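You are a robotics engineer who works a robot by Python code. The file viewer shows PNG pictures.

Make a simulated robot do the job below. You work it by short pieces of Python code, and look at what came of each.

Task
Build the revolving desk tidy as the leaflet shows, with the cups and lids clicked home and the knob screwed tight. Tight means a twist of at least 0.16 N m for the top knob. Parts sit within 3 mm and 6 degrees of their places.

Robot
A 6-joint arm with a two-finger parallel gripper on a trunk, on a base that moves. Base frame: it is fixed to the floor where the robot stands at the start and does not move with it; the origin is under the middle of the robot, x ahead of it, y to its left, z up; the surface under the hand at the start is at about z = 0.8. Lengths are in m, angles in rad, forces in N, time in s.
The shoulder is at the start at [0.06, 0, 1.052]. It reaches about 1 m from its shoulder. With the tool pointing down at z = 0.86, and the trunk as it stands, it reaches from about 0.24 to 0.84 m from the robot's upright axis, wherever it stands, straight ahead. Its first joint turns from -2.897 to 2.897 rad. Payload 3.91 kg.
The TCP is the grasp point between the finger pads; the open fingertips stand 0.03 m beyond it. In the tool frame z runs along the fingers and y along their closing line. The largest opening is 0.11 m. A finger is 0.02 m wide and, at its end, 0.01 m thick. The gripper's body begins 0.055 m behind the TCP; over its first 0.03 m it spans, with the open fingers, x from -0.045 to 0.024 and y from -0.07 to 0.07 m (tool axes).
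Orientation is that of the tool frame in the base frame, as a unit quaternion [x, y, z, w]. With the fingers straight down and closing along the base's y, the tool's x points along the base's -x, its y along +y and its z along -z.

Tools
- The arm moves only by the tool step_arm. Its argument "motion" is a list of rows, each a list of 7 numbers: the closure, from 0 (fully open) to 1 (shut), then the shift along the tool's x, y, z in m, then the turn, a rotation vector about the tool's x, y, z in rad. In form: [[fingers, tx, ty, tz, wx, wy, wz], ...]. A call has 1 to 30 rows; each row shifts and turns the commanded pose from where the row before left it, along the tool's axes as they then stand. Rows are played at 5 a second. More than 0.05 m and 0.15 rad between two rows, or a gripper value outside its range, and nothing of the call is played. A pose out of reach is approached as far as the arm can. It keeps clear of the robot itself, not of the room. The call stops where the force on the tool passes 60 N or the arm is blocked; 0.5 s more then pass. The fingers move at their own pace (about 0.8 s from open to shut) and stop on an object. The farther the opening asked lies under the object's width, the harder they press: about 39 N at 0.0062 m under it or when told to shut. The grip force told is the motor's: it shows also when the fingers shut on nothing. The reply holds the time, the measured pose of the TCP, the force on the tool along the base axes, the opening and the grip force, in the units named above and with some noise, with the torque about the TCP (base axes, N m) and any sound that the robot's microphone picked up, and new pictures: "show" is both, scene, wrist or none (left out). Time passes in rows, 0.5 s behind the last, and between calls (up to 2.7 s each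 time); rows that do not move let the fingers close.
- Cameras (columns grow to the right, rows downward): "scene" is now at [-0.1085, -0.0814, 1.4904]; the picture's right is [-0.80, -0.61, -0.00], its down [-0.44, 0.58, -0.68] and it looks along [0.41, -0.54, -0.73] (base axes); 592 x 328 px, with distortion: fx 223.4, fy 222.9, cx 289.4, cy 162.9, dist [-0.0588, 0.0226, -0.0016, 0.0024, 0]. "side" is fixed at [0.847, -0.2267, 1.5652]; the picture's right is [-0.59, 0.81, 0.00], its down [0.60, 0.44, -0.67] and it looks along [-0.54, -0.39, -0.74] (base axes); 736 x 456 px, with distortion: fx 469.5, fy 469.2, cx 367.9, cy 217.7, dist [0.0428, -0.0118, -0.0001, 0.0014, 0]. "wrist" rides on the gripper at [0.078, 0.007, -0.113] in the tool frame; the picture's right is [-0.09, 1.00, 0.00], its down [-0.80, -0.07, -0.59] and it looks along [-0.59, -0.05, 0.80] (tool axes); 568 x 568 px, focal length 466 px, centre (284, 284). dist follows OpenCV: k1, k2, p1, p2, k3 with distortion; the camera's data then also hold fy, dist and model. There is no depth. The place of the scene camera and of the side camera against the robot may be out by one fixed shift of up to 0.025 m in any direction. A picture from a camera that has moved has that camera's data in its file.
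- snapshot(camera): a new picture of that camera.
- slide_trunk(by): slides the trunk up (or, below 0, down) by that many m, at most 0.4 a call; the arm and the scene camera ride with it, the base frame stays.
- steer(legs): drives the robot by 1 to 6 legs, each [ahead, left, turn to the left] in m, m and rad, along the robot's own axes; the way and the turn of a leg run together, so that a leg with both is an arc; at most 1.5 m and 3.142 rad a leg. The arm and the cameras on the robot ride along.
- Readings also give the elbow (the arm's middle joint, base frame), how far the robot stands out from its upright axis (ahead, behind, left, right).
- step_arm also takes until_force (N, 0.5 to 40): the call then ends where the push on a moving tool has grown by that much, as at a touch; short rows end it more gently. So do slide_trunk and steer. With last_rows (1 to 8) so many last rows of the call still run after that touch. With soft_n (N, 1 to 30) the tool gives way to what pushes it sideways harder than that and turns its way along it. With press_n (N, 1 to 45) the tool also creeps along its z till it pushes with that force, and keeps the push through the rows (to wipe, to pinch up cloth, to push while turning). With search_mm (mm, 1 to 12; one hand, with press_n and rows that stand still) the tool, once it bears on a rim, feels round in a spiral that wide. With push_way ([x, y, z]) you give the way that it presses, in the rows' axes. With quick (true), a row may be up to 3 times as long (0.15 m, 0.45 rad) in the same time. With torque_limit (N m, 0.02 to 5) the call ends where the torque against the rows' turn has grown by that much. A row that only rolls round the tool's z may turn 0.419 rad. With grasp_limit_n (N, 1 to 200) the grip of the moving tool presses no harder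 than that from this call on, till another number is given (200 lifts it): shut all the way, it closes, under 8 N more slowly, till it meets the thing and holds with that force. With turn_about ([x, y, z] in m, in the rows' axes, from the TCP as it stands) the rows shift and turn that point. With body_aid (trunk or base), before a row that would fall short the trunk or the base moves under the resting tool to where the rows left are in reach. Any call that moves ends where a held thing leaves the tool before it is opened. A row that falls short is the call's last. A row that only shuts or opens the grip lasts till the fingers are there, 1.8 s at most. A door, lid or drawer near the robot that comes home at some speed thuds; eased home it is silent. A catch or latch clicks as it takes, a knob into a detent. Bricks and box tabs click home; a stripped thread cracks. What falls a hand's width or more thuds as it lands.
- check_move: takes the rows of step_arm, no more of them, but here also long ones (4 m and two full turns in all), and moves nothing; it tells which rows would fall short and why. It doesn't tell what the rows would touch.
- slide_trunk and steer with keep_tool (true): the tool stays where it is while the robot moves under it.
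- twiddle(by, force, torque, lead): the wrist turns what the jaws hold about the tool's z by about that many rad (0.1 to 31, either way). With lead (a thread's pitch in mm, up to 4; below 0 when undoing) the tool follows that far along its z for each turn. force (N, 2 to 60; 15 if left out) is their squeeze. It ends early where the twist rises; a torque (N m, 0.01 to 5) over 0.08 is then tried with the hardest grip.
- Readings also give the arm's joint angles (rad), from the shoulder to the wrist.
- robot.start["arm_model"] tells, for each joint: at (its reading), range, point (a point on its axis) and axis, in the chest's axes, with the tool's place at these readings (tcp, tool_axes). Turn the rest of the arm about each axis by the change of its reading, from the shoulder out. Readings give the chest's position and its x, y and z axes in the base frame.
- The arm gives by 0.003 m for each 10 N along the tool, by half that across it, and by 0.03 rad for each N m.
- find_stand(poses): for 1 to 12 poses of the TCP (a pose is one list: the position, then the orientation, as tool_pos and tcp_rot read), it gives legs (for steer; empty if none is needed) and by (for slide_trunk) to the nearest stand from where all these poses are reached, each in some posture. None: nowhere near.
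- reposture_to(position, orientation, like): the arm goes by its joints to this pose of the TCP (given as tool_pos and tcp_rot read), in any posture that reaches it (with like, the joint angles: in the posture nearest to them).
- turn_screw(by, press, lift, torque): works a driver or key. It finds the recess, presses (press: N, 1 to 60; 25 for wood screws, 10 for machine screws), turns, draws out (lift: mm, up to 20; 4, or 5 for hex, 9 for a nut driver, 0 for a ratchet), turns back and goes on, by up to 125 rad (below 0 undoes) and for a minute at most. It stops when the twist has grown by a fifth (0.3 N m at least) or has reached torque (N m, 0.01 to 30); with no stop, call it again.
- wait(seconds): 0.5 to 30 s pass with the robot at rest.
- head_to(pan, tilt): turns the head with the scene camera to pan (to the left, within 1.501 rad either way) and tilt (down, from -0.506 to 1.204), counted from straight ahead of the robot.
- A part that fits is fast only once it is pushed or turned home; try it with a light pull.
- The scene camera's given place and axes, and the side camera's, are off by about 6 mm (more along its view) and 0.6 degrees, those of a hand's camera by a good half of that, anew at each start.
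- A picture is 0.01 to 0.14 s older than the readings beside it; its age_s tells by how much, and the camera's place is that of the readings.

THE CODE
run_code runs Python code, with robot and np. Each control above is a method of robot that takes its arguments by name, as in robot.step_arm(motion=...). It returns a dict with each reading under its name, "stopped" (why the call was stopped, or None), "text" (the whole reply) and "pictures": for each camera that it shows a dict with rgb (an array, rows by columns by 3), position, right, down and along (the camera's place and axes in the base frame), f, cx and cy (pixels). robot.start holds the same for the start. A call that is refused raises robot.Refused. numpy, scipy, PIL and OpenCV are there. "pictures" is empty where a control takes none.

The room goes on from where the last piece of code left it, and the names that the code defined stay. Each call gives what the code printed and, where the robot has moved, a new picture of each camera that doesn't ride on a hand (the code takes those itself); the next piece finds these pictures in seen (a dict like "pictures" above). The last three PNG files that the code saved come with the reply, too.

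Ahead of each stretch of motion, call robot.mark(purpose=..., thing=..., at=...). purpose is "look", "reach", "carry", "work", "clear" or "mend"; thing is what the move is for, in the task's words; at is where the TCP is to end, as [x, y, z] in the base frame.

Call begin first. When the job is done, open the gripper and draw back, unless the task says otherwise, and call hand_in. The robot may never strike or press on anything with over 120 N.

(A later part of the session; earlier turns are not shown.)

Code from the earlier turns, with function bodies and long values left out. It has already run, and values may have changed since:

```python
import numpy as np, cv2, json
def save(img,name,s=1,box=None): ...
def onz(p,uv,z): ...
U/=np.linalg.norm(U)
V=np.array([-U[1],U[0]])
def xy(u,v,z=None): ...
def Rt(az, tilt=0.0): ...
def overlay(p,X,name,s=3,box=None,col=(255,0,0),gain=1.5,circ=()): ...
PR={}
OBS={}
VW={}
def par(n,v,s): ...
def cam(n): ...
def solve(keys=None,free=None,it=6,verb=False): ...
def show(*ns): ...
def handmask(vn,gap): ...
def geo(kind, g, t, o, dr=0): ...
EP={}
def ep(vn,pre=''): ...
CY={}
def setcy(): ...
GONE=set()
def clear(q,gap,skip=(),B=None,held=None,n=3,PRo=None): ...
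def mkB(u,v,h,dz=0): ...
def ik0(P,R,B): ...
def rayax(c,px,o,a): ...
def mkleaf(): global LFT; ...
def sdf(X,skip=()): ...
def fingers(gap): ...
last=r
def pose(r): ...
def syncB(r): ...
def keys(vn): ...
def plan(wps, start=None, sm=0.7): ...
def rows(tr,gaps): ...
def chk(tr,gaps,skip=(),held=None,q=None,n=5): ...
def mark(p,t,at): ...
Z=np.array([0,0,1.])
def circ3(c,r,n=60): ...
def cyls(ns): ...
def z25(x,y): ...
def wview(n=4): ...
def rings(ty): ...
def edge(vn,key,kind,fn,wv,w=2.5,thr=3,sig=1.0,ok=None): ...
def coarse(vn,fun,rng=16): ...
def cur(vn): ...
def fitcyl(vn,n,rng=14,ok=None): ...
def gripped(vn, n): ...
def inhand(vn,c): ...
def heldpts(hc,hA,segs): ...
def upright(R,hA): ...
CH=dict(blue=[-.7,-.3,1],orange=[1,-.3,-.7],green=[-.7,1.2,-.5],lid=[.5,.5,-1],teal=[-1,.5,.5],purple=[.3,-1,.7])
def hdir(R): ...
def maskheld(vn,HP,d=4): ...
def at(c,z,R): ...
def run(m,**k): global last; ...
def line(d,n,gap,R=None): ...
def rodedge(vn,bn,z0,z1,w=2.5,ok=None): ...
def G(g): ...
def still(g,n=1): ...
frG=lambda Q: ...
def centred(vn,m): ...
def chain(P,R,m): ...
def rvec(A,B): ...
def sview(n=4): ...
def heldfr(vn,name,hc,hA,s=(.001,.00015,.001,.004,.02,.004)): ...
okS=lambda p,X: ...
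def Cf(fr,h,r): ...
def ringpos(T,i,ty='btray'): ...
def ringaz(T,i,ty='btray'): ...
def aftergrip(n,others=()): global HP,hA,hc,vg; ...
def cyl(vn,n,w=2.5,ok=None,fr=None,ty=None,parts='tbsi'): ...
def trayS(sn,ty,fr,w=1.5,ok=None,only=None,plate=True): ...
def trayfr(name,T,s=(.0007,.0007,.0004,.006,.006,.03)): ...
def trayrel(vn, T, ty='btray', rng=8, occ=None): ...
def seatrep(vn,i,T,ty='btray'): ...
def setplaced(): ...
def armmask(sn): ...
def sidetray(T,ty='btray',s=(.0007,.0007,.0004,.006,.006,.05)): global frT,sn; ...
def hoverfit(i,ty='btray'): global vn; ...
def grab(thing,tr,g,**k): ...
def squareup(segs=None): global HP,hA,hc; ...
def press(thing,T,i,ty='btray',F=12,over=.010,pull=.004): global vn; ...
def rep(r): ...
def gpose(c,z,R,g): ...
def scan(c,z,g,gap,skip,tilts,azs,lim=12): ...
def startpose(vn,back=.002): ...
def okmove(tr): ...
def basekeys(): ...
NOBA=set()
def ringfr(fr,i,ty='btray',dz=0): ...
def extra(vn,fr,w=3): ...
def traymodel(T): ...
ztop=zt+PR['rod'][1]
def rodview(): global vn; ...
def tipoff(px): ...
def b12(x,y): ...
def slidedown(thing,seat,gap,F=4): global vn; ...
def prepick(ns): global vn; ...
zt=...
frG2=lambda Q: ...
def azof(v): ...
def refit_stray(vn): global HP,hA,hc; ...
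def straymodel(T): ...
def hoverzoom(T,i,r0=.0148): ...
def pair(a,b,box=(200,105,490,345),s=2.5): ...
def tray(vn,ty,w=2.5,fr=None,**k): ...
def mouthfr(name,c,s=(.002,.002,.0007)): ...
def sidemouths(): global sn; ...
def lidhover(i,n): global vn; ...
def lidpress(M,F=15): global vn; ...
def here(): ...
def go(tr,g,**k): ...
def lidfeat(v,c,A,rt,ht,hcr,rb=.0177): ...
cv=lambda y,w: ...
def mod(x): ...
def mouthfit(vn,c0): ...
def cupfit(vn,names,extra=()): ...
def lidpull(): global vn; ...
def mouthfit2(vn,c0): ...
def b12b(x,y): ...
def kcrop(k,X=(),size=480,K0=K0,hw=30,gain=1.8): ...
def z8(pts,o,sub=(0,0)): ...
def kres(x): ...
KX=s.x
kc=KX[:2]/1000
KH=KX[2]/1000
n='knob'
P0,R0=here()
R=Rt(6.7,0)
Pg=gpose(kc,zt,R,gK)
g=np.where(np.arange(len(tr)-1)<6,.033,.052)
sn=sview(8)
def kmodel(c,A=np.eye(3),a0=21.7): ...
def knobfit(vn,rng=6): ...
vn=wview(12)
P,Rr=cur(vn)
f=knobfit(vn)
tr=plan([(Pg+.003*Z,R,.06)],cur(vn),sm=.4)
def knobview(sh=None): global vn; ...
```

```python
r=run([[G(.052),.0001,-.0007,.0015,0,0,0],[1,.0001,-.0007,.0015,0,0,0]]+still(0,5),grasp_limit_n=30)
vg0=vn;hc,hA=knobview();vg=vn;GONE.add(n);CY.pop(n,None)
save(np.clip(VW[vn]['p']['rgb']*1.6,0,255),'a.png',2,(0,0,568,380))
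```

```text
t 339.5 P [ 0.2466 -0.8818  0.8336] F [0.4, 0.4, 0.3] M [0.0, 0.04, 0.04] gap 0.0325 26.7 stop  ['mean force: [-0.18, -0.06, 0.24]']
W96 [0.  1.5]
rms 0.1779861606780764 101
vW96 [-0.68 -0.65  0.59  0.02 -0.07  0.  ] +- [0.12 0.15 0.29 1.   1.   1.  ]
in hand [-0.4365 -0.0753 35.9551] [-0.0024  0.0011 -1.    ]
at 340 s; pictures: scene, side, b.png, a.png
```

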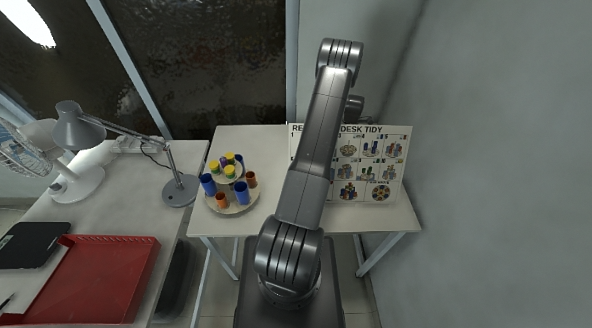

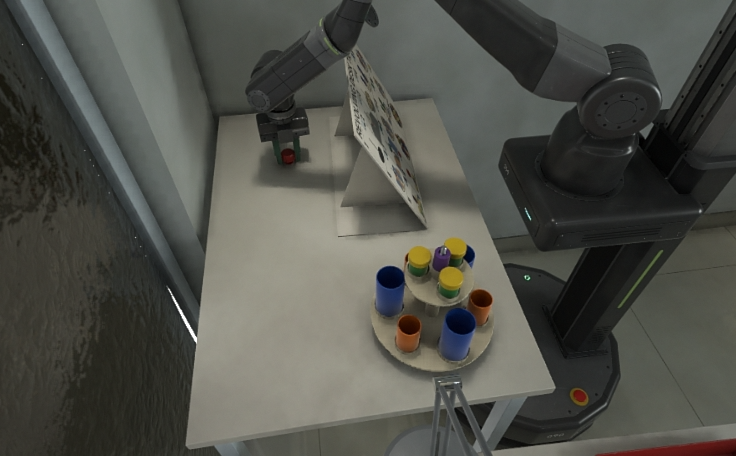

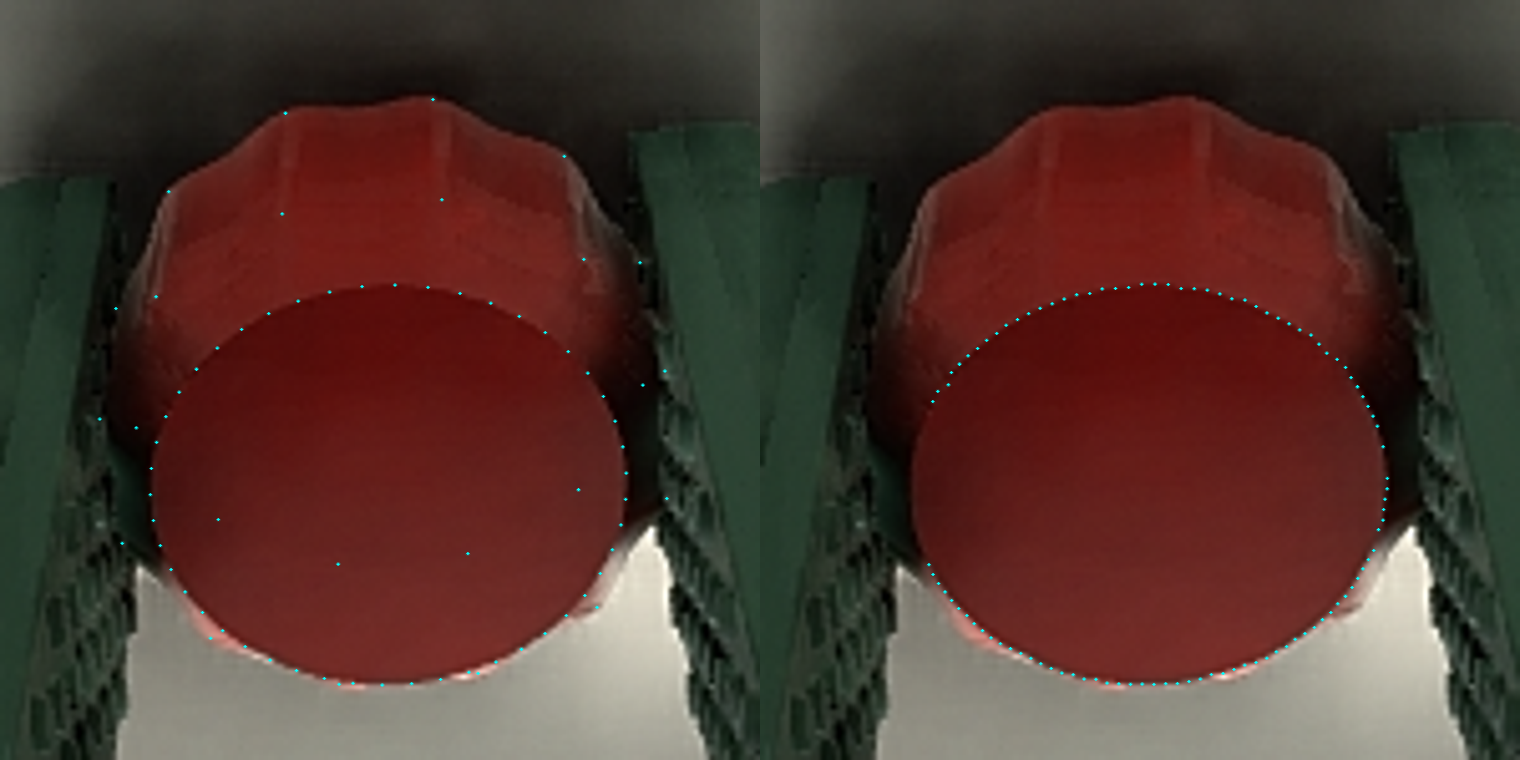

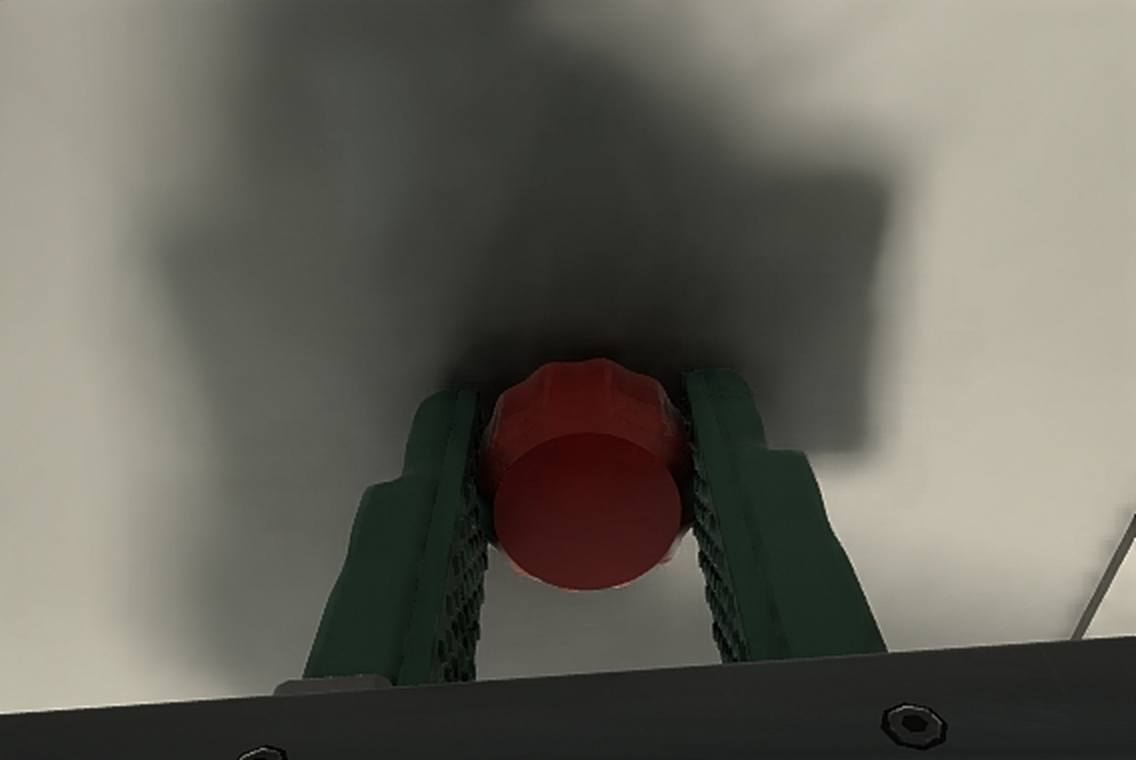

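```python
hc=np.array([-.0003,0,.0358]);hA=np.diag([1.,-1,-1]);HP=heldpts(hc,hA,[(.011,0,.01),(.0175,.012,.031)])
P0,R0=cur(vg);R=Rt(98,0);RT=np.array([.4194,-.3785]);Ph=at(RT,ztop+.036,R)
tr=plan([(P0+.12*Z,R0,.16),(xy(.56,.42,1.06),Rt(20),.22),(xy(.27,.36,1.14),Rt(66),.23),(Ph+.035*Z,R,.2),(Ph,R,.09)],(P0,R0),sm=.6)
c=chk(tr,.0325,('table',),HP,n=8);q=chk.q
chk([(at(RT,zt+.2,Rt(a)),Rt(a)) for a in np.arange(98,-220,-8.)],.045,('rod','purple'),q=q,n=10)
if c>=15 and okmove(tr):
    mark('carry','red knob',Ph-.040*Z);r=go(tr,0);vn=wview(6);NOBA.add(vn);P,Rr=cur(vn);print(vn,(P+Rr@hc-np.r_[RT,ztop])*1000,Rr[:,2],last["joints allow a turn about the tool's z of"] if "joints allow a turn about the tool's z of" in last else last['text'])
    save(np.clip(VW[vn]['p']['rgb']*1.4,0,255),'a.png',2,(0,0,568,380));overlay(cam(vn),circ3(np.r_[RT,ztop],.003,12),'b.png',12,(257,125,327,195),gain=1.8)
```

```text
rows 25 ikerr 0.0000 maxdq 0.08 minq6 0.89 q [-0.75  0.39  1.75  0.    1.   -2.56] [(39, 'held-rod', 24), (46, 'arm-leaflet', 0), (46, 'fing-rod', 24), (49, 'held-purple', 24), (55, 'fing-purple', 24), (63, 'held-lid1', 24), (63, 'held-lid2', 24), (63, 'held-lid3', 24)]
rows 39 ikerr 0.0000 maxdq 0.14 minq6 0.86 q [-0.75  0.48  1.81  0.    0.86  2.89] [(19, 'fing-lid1', 6), (19, 'fing-lid2', 0), (19, 'fing-lid3', 0), (26, 'fing-gr1', 0), (26, 'fing-gr2', 0), (26, 'fing-gr3', 6), (41, 'fing-stray.h', 0), (54, 'fing-stray', 0)]
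every row is in reach
t 345.5 P [ 0.4194 -0.3775  1.0809] F [0.0, -0.4, -0.1] M [-0.02, 0.01, 0.01] gap 0.0325 27.2 stop  []
W97 [ 0.5016  0.49   33.871 ] [ 0.0024  0.0004 -1.    ] [5.585, -0.349]
at 346 s; pictures: scene, side, a.png, b.png
```

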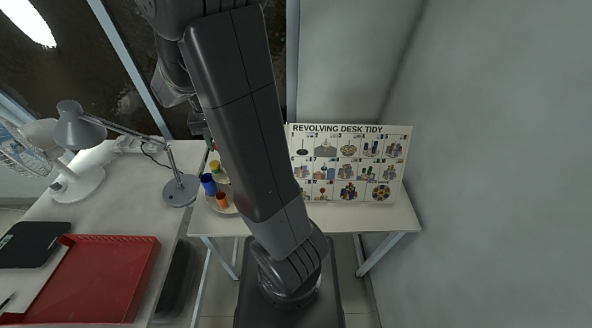

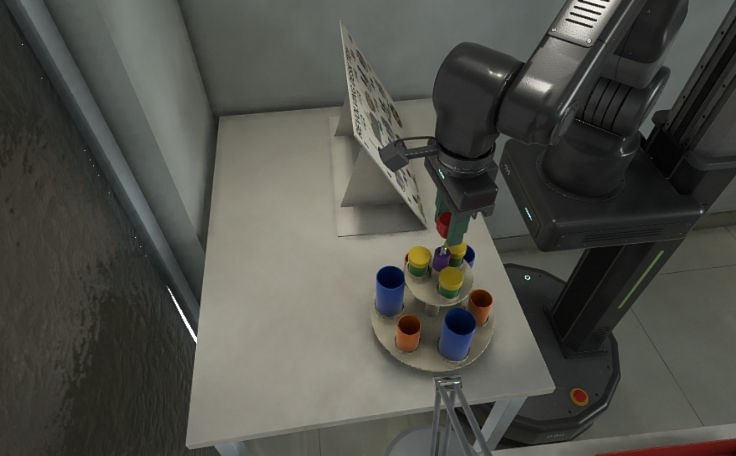

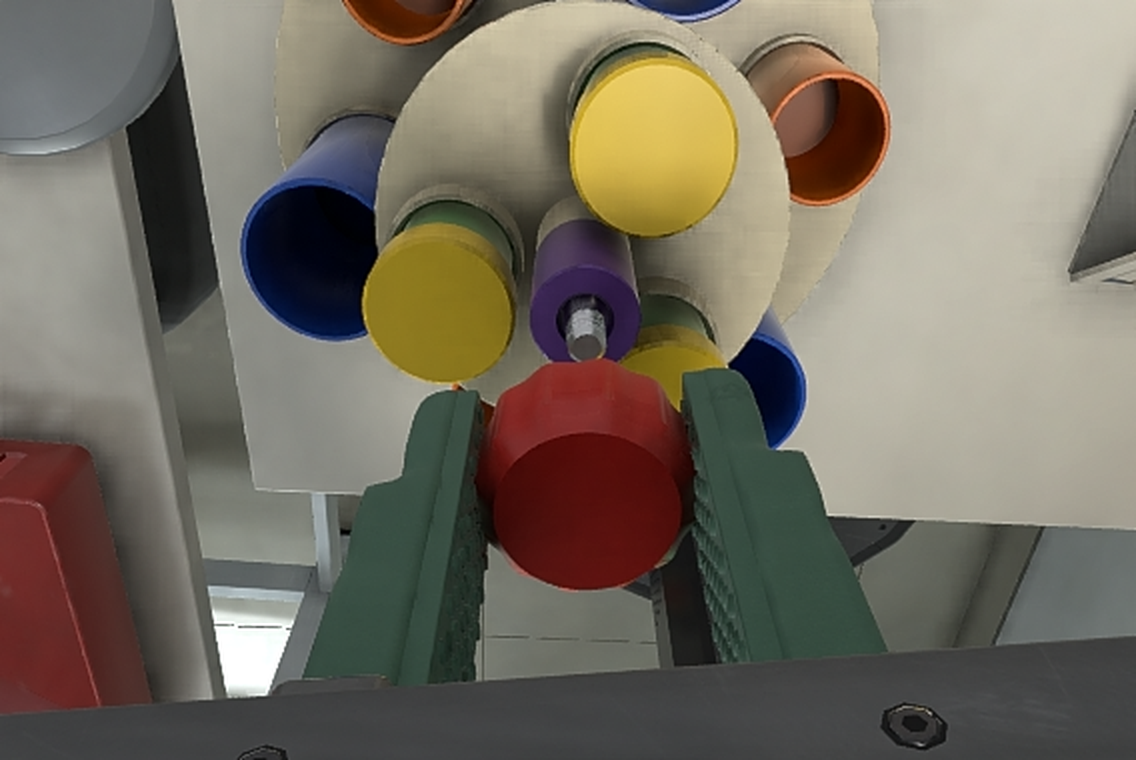

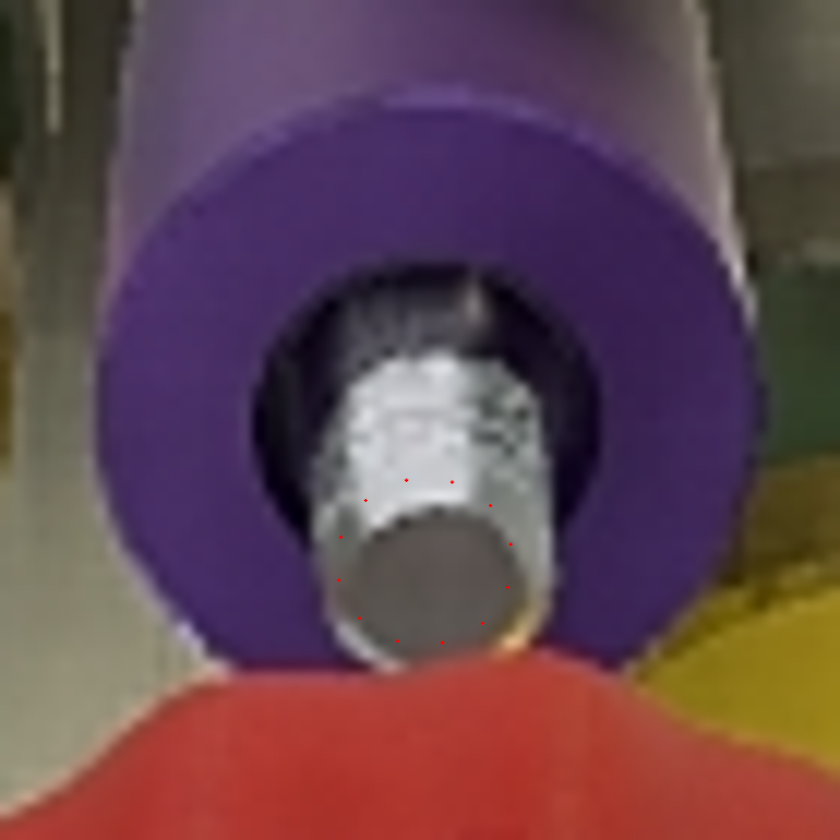

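```python
maskheld(vn,HP,2);VW[vn]['occ']={'stray':(RT,.056,zt+.135,zt+.141),'l2':(CY['lid2'][0],.021,zt+.14,zt+.187),'l3':(CY['lid3'][0],.021,zt+.14,zt+.187)}
cupfit(vn,['or1','or3','blue1','blue2','blue3']);P,Rr=cur(vn)
px=(257+(432+.5)/12-.5,125+(588+.5)/12-.5)
for zz in(ztop,ztop+.001): X=onz(cam(vn),px,zz);print(X,Rr.T@(X-(P+Rr@hc))*1000)
sn=sview(10);NOBA.add(sn);cK=P+Rr@hc
overlay(cam(sn),np.r_[circ3(np.r_[RT,ztop],.003,12),circ3(cK+.0131*Z,.0172,48),circ3(cK+.0267*Z,.0172,48),circ3(cK,.011,30),circ3(np.r_[RT,zt+.2005],.0118,30)],'c.png',14,(420,200,480,275),gain=1.5,col=(0,255,255));
```

```text
or1 [-2.   2.5]
or3 [ 0.5 -2. ]
blue1 [0.5 0.5]
blue2 [0. 1.]
blue3 [ 2. -1.]
rms 0.28820236609705097 109
vW97 [ 0.05 -0.64 -0.04 -0.76 -0.01 -0.01] +- [1.18 1.17 0.57 2.85 2.85 3.  ]
TBW97 [-0.01  0.07  0.    6.66 -0.03  6.16] +- [0.95 0.95 0.49 6.21 5.73 3.66]
[ 0.4186 -0.3788  1.0128] [-1.1146  0.9445 33.8321]
[ 0.4189 -0.379   1.0138] [-0.6906  0.9597 32.833 ]
at 346 s; pictures: a.png, c.png
```

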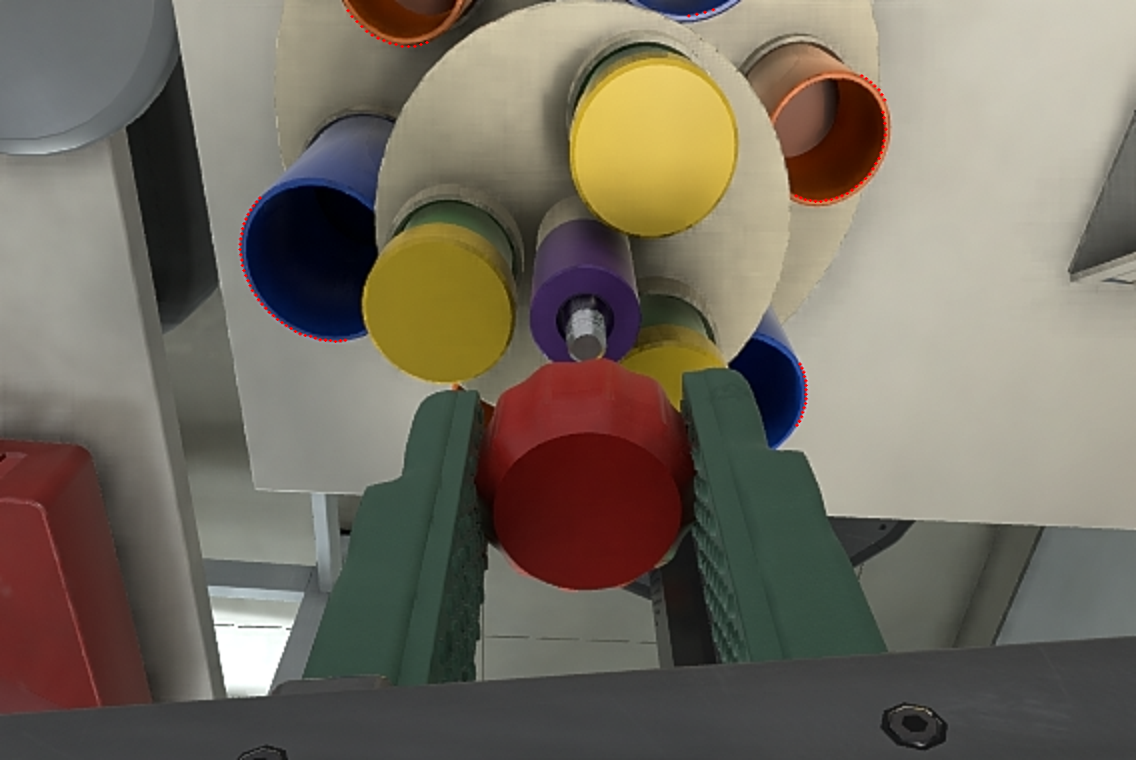

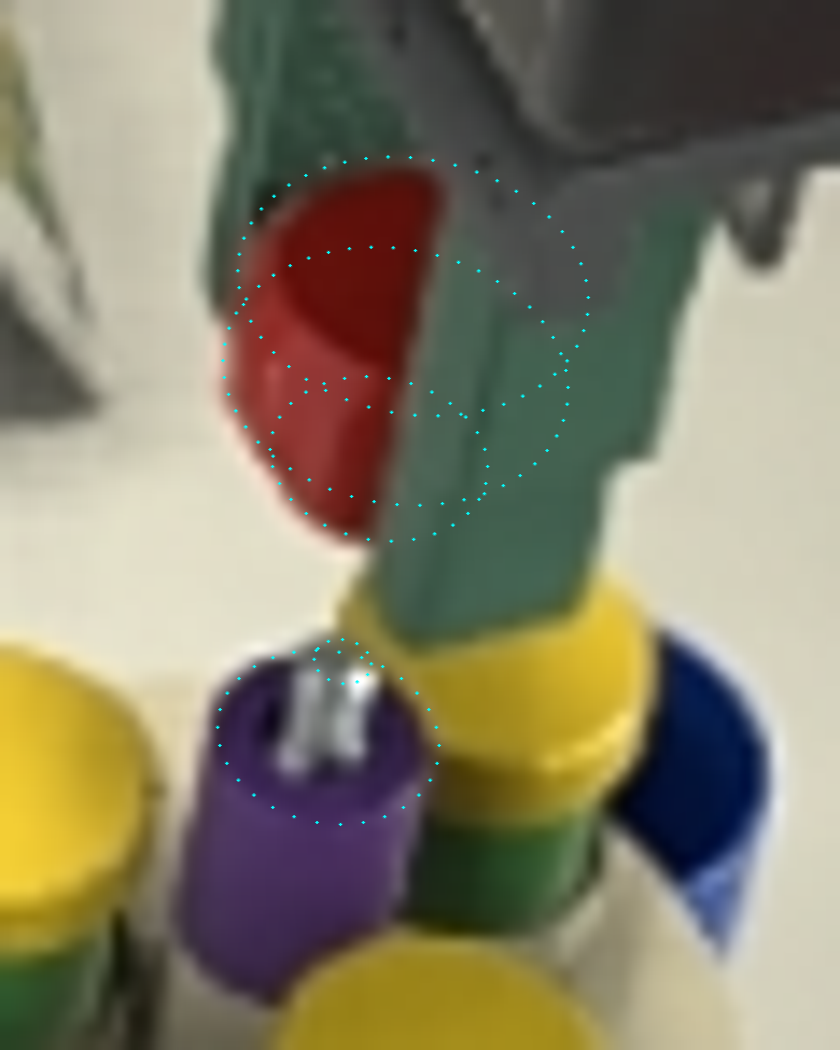

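```python
TIP=onz(cam(vn),px,ztop+.0007);vh=vn
for k in keys(vn): OBS.pop(k);EP.pop(k,None)
VW[vn]['occ']={}
def lidedges(vn,names,w=1.5):
    for m in names:
        edge(vn,m+'T.top','far',lambda Q,m=m:(Q['L'+m],.0177,0),CH['lid'],w);edge(vn,m+'T.bot','near',lambda Q,m=m:(Q['L'+m]-.0102*Z,.0177,0),[1,-.3,-.7],w)
for m in('lid1','lid2'):
    par('L'+m,np.r_[CY[m][0],zt+.186],np.array([.003,.003,.001]));print(coarse(vn,lambda:lidedges(vn,[m],2),10))
solve(keys(vn),['Llid1','Llid2']);lidedges(vn,['lid1','lid2']);solve(keys(vn),['Llid1','Llid2'],verb=True)
for m in('lid1','lid2'): d=PR['L'+m]-np.r_[TIP[:2],zt];print(m,azof(d),np.hypot(*d[:2]),d[2])
im0=overlay(VW[vn]['p'],ep(vn),None,3,(150,0,400,300),gain=1.3)
P0,R0=cur(vn);R=Rt(98,0);P1=at(TIP[:2],TIP[2]+.004,R);tr=plan([(P1,R,.05)],(P0,R0),sm=.4);r=go(tr,0)
def lidloc(names=('lid1','lid2')):
    global vn
    vn=wview(6);NOBA.add(vn);maskheld(vn,HP,2);VW[vn]['occ']={'p':(TIP[:2],.012,zt+.167,zt+.2005)};par('v'+vn,np.zeros(6),np.array([.002,.002,.001,.001,.001,.001]))
    print(vn,coarse(vn,lambda:lidedges(vn,names,2),10));solve(keys(vn),['v'+vn]);lidedges(vn,names);solve(keys(vn),['v'+vn],verb=True);show('v'+vn);P,Rr=cur(vn);d=TIP-(P+Rr@hc);print('tip-knob',d*1000,Rr[:,2]);return d
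d=lidloc();save(np.concatenate([im0,overlay(VW[vn]['p'],ep(vn),None,3,(150,0,400,300),gain=1.3)],1),'a.png')
```

```text
[5. 2.]
[ 1. -2.]
rms 0.24739316128625458 206
lid1 67.70063506198574 0.03406873252138109 0.18417119917237057
lid2 -170.5210331892543 0.03384613447474778 0.18488558887758544
t 346.8 P [ 0.4177 -0.3754  1.0518] F [-0.7, -0.1, -0.4] M [-0.01, 0.01, -0.01] gap 0.0325 26.6 stop  []
W98 [-4.  2.]
rms 0.23139342972848737 200
vW98 [-0.42 -1.71  0.49 -0.31  0.06 -1.17] +- [0.09 0.09 0.2  0.98 1.   0.84]
tip-knob [ 0.007  -0.4632 -3.6837] [-0.0002 -0.0004 -1.    ]
at 347 s; pictures: scene, side, a.png
```

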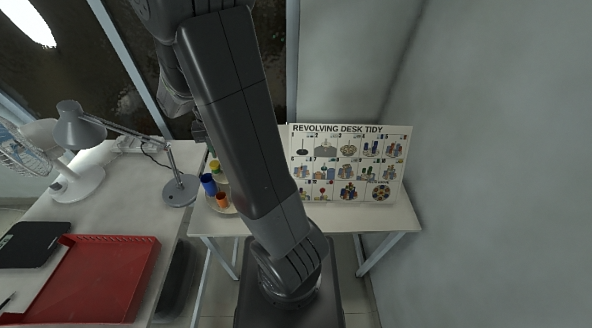

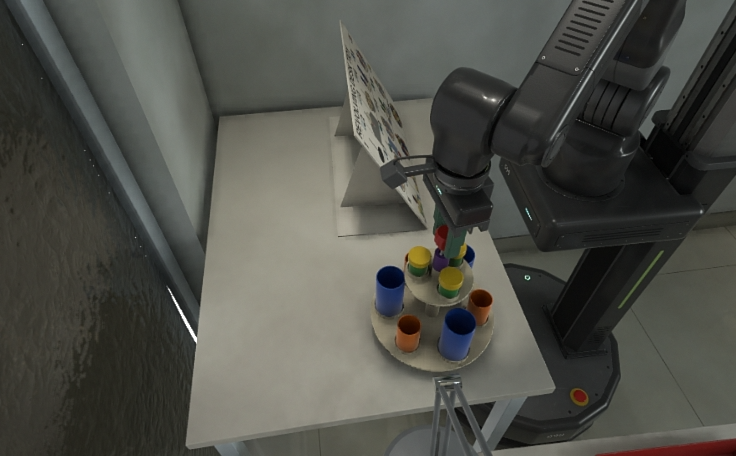

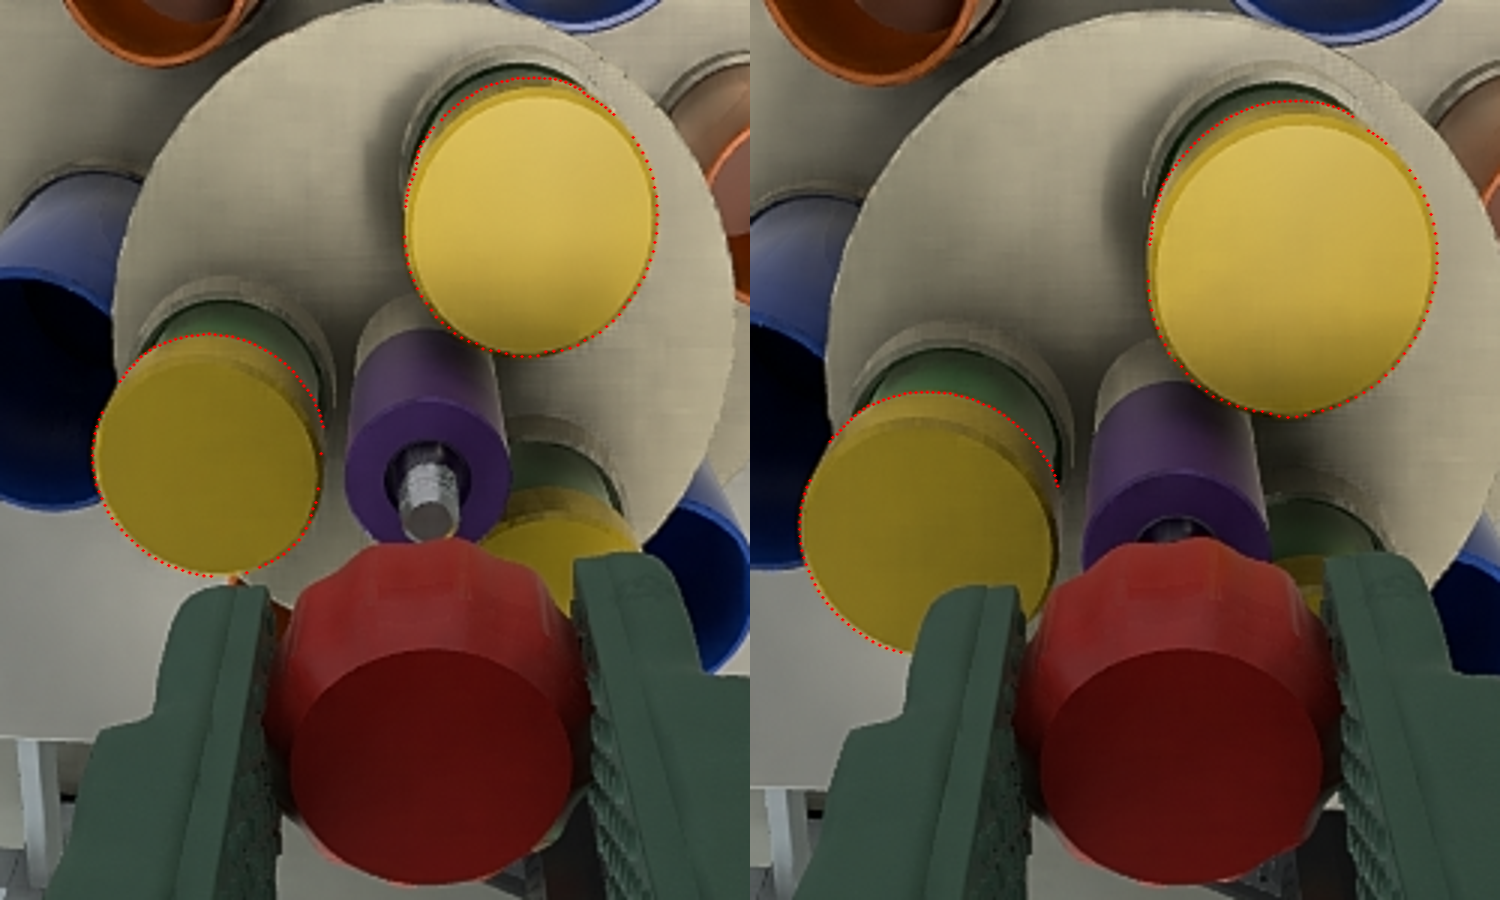

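```python
P0,R0=cur(vn);r=run(line([d[0],d[1],-.002],1,0,R0)+line(-.018*Z,10,0,R0),until_force=4)
d=lidloc();overlay(VW[vn]['p'],ep(vn),'a.png',3,(130,0,430,300),gain=1.3)
sn=sview(8);NOBA.add(sn);overlay(cam(sn),[],'c.png',12,(410,205,480,285),gain=1.5);print(last['text'])
```

```text
t 348.8 P [ 0.4187 -0.3782  1.0407] F [2.5, 0.0, -1.0] M [0.0, -0.05, 0.02] gap 0.0325 27.3 stop stopped in row 8: the force on the tool changed by as much as was asked []
W99 [-4.5  6.5]
rms 0.24092668420307126 201
vW99 [ 0.63 -2.85 -0.1  -0.1  -0.02 -0.01] +- [0.08 0.09 0.18 0.98 1.   0.82]
tip-knob [-0.777   0.6086  6.1821] [ 0.0012 -0.0002 -1.    ]
clock: 348.8
tool_pos: [0.4187, -0.3782, 1.0407]
tcp_rot: [0.947, -0.322, 0.001, 0.0]
ft_force: [2.5, 0.0, -1.0]
moment: [0.0, -0.05, 0.02]
finger_gap: 0.0325
gripper_force: 27.3
joint angles: [-0.744, 0.463, 0.0, 1.805, -0.002, 0.871, -2.557]
elbow: [0.1781, -0.2939, 1.5152]
joints allow a turn about the tool's z of: [5.585, -0.349]
trunk travel left (down, up): [-0.524, 0.016]
robot x, y, heading: [-0.0093, -0.2387, -0.814]
stands out: [0.495, 0.28, 0.325, 0.28]
chest position: [-0.0082, -0.2404, 1.1085]
chest axes: [[0.6849, -0.7287, -0.0007], [0.7287, 0.6849, -0.0009], [0.0012, 0.0001, 1.0]]
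head pan, tilt: [-0.002, 0.852]
stopped in row 8: the force on the tool changed by as much as was asked; the commanded pose now lies on the row's line, as far along as the tool got
at 349 s; pictures: scene, side, a.png, c.png
```

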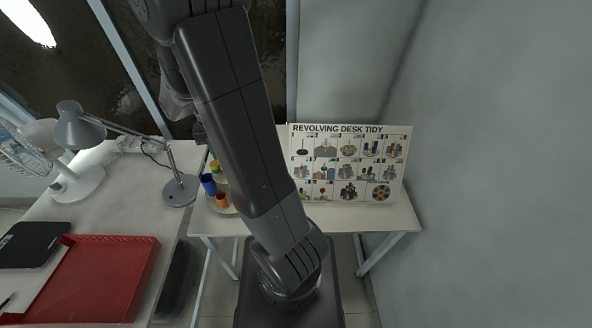

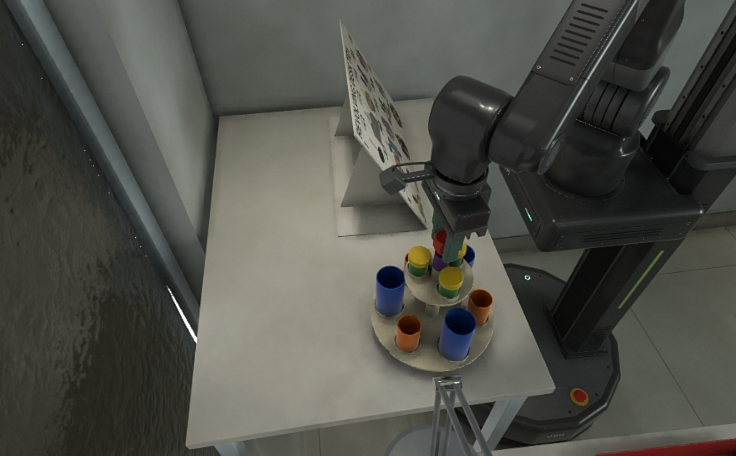

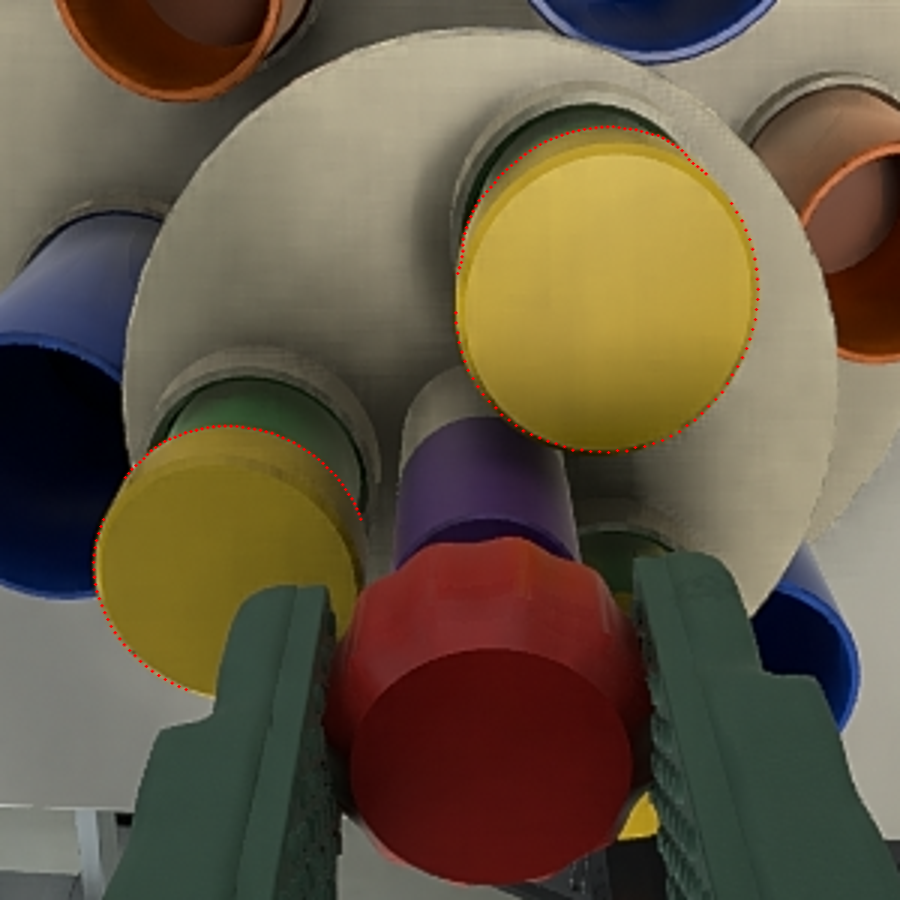

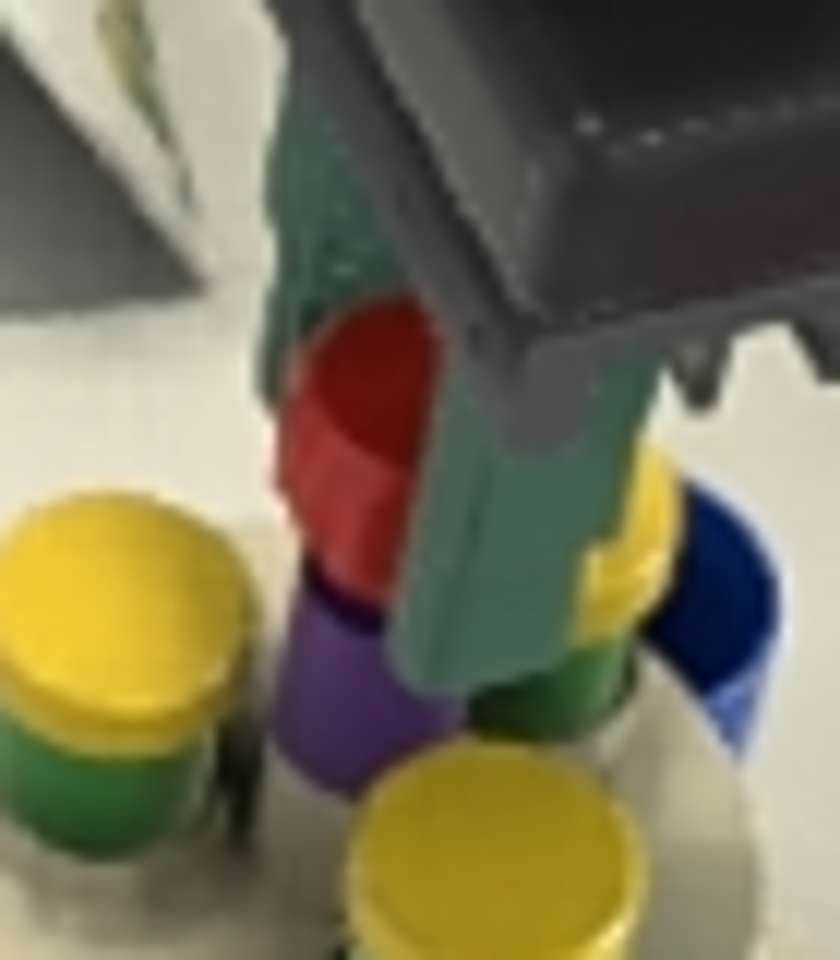

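```python
P0,R0=cur(vn);mark('work','red knob',P0-.007*Z);z0=d[2];sb=sn
r=run([[1,0,0,0,0,0,a] for a in [.15]+[.3]*17+[.15]],press_n=6,torque_limit=.15);print(r['text'])
d=lidloc();overlay(VW[vn]['p'],ep(vn),'a.png',3,(130,0,430,300),gain=1.3)
sn=sview(8);NOBA.add(sn);save(np.clip(np.concatenate([VW[v]['p']['rgb'][205:380,365:500] for v in(sb,sn)],1)*1.4,0,255),'c.png',6)
```

```text
t 353.1 P [ 0.4196 -0.378   1.0399] F [1.4, -1.9, 5.5] M [-0.01, -0.02, 0.05] gap 0.0325 26.6 stop  []
clock: 353.1
tool_pos: [0.4196, -0.378, 1.0399]
tcp_rot: [0.993, 0.114, -0.001, -0.001]
ft_force: [1.4, -1.9, 5.5]
moment: [-0.01, -0.02, 0.05]
finger_gap: 0.0325
gripper_force: 26.6
joint angles: [-0.742, 0.468, 0.0, 1.803, 0.0, 0.873, 2.838]
elbow: [0.1791, -0.2953, 1.5176]
joints allow a turn about the tool's z of: [0.175, -5.76]
trunk travel left (down, up): [-0.524, 0.016]
robot x, y, heading: [-0.0093, -0.2387, -0.814]
stands out: [0.463, 0.28, 0.325, 0.28]
chest position: [-0.0085, -0.2403, 1.1085]
chest axes: [[0.685, -0.7286, -0.0005], [0.7286, 0.685, -0.0008], [0.0009, 0.0001, 1.0]]
head pan, tilt: [-0.002, 0.852]
W100 [-4.   3.5]
rms 0.21917792371600953 199
vW100 [ 1.24 -1.28 -0.89  0.19 -0.04 -0.09] +- [0.09 0.08 0.17 0.98 1.   0.81]
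tip-knob [-0.6533  0.1916  7.9034] [-0.0012  0.0005 -1.    ]
at 353 s; pictures: scene, side, a.png, c.png
```

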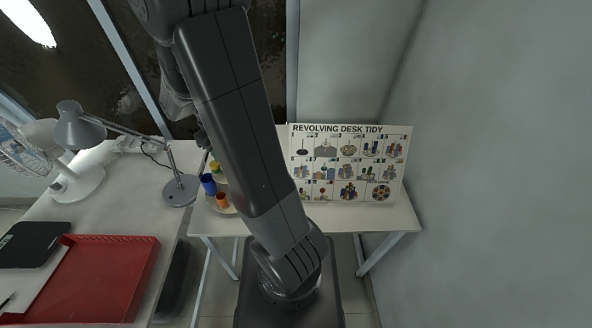

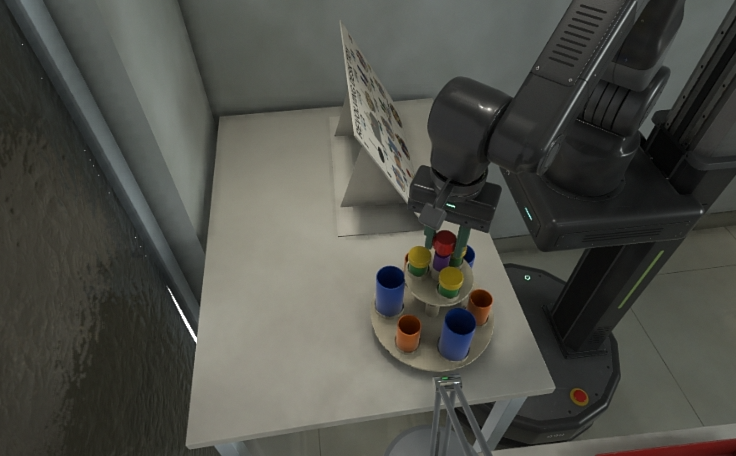

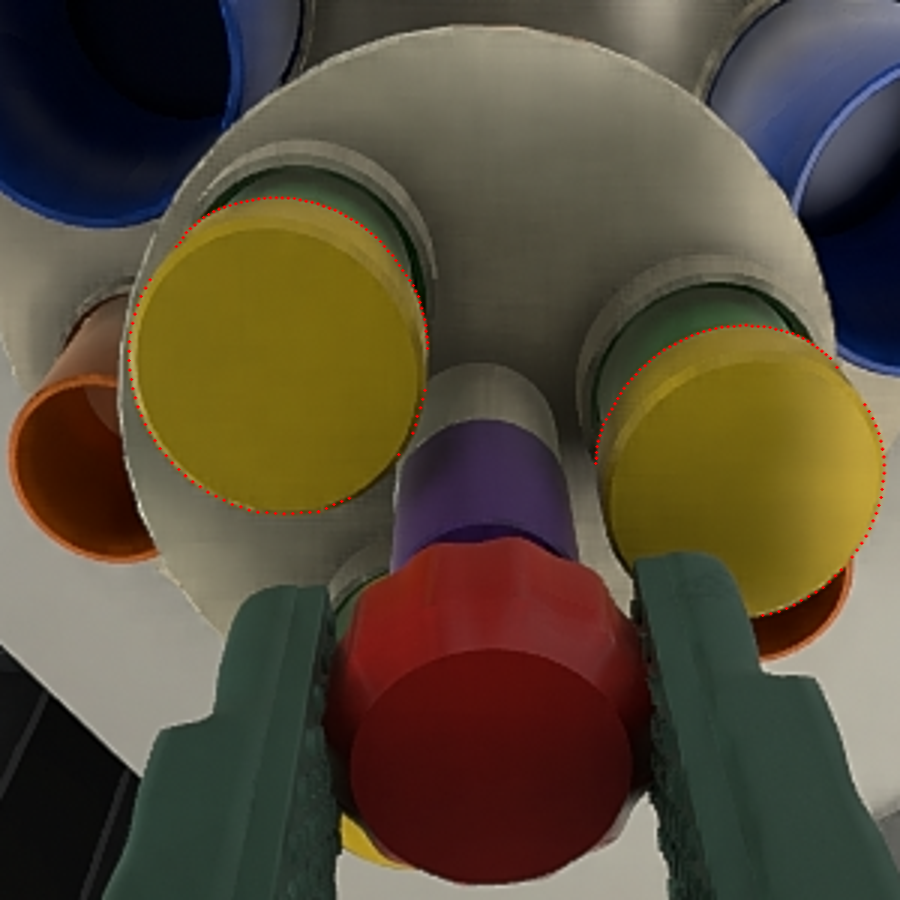

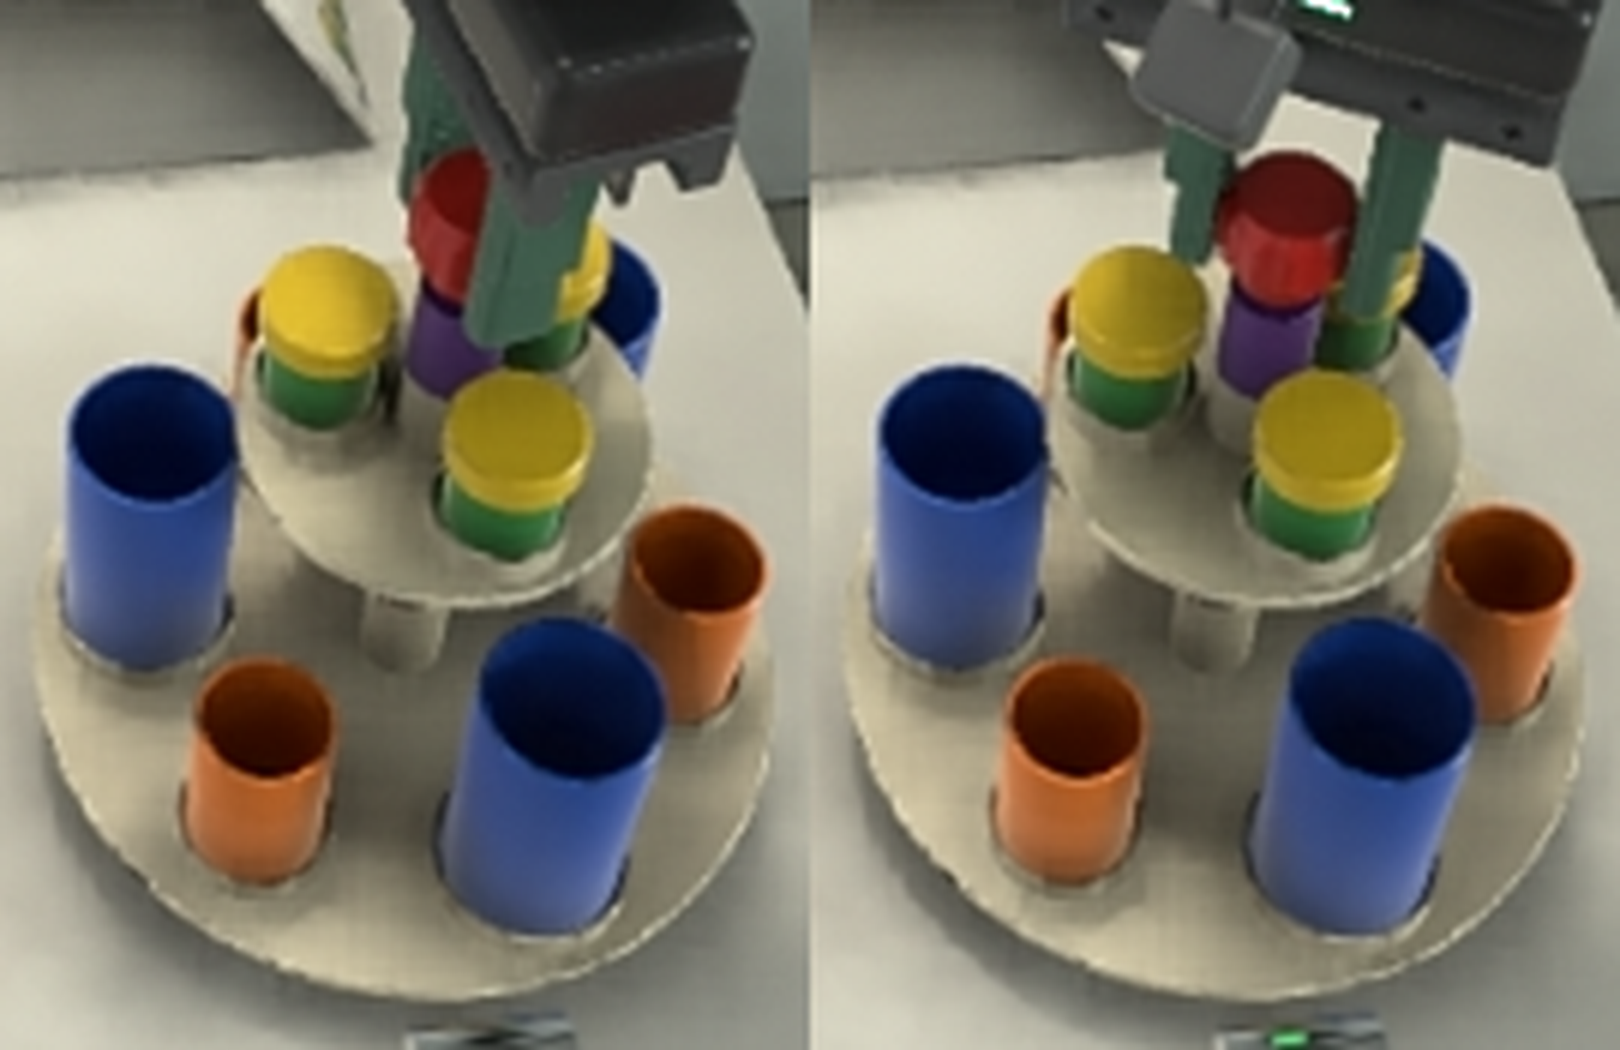

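```python
def stroke(back=np.radians(300),step=.22,lim=.09,F=6):
    global d,sn
    P0,R0=here();mark('work','red knob',P0-.002*Z);up=max(0,last['ft_force'][2])*.0003
    r=run(still(.044)+[[G(.044),0,0,-up/13,0,0,-back/13]]*13+still(0));assert not r['stopped']
    assert np.linalg.norm(r['ft_force'])<8 and r['finger_gap']>.03
    k=int(np.ceil(back/step));r=run([[1,0,0,0,0,0,back/k]]*k,press_n=F,torque_limit=lim);print(r['joint angles'],r['text'].split('\n')[-1])
    d=lidloc() if abs(r['joint angles'][6]-2.8)<.5 else None
    if d is None: save(np.clip(np.asarray(r['pictures']['wrist']['rgb'])*1.3,0,255),'a.png',3,(130,0,430,300))
    else: overlay(VW[vn]['p'],ep(vn),'a.png',3,(130,0,430,300),gain=1.3)
    sb=sn;sn=sview(8);NOBA.add(sn);save(np.clip(np.concatenate([VW[v]['p']['rgb'][205:380,365:500] for v in(sb,sn)],1)*1.4,0,255),'c.png',6)
stroke()
```

```text
t 357.6 P [ 0.4189 -0.3775  1.0397] F [1.2, -1.0, 1.6] M [0.02, -0.04, -0.02] gap 0.0324 27.4 stop  []
t 362.9 P [ 0.4179 -0.3795  1.0393] F [0.3, -3.4, 7.6] M [0.03, 0.03, 0.02] gap 0.0324 27.2 stop  []
[-0.744, 0.469, 0.0, 1.808, -0.005, 0.866, 2.845] head pan, tilt: [-0.002, 0.852]
W101 [-6.5  0.5]
rms 0.2131615127294528 198
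vW101 [ 0.36 -2.39 -0.35  0.26 -0.05  0.37] +- [0.09 0.08 0.17 0.98 1.   0.81]
tip-knob [0.2389 0.5038 9.3436] [-0.0038 -0.0016 -1.    ]
at 363 s; pictures: scene, side, a.png, c.png
```

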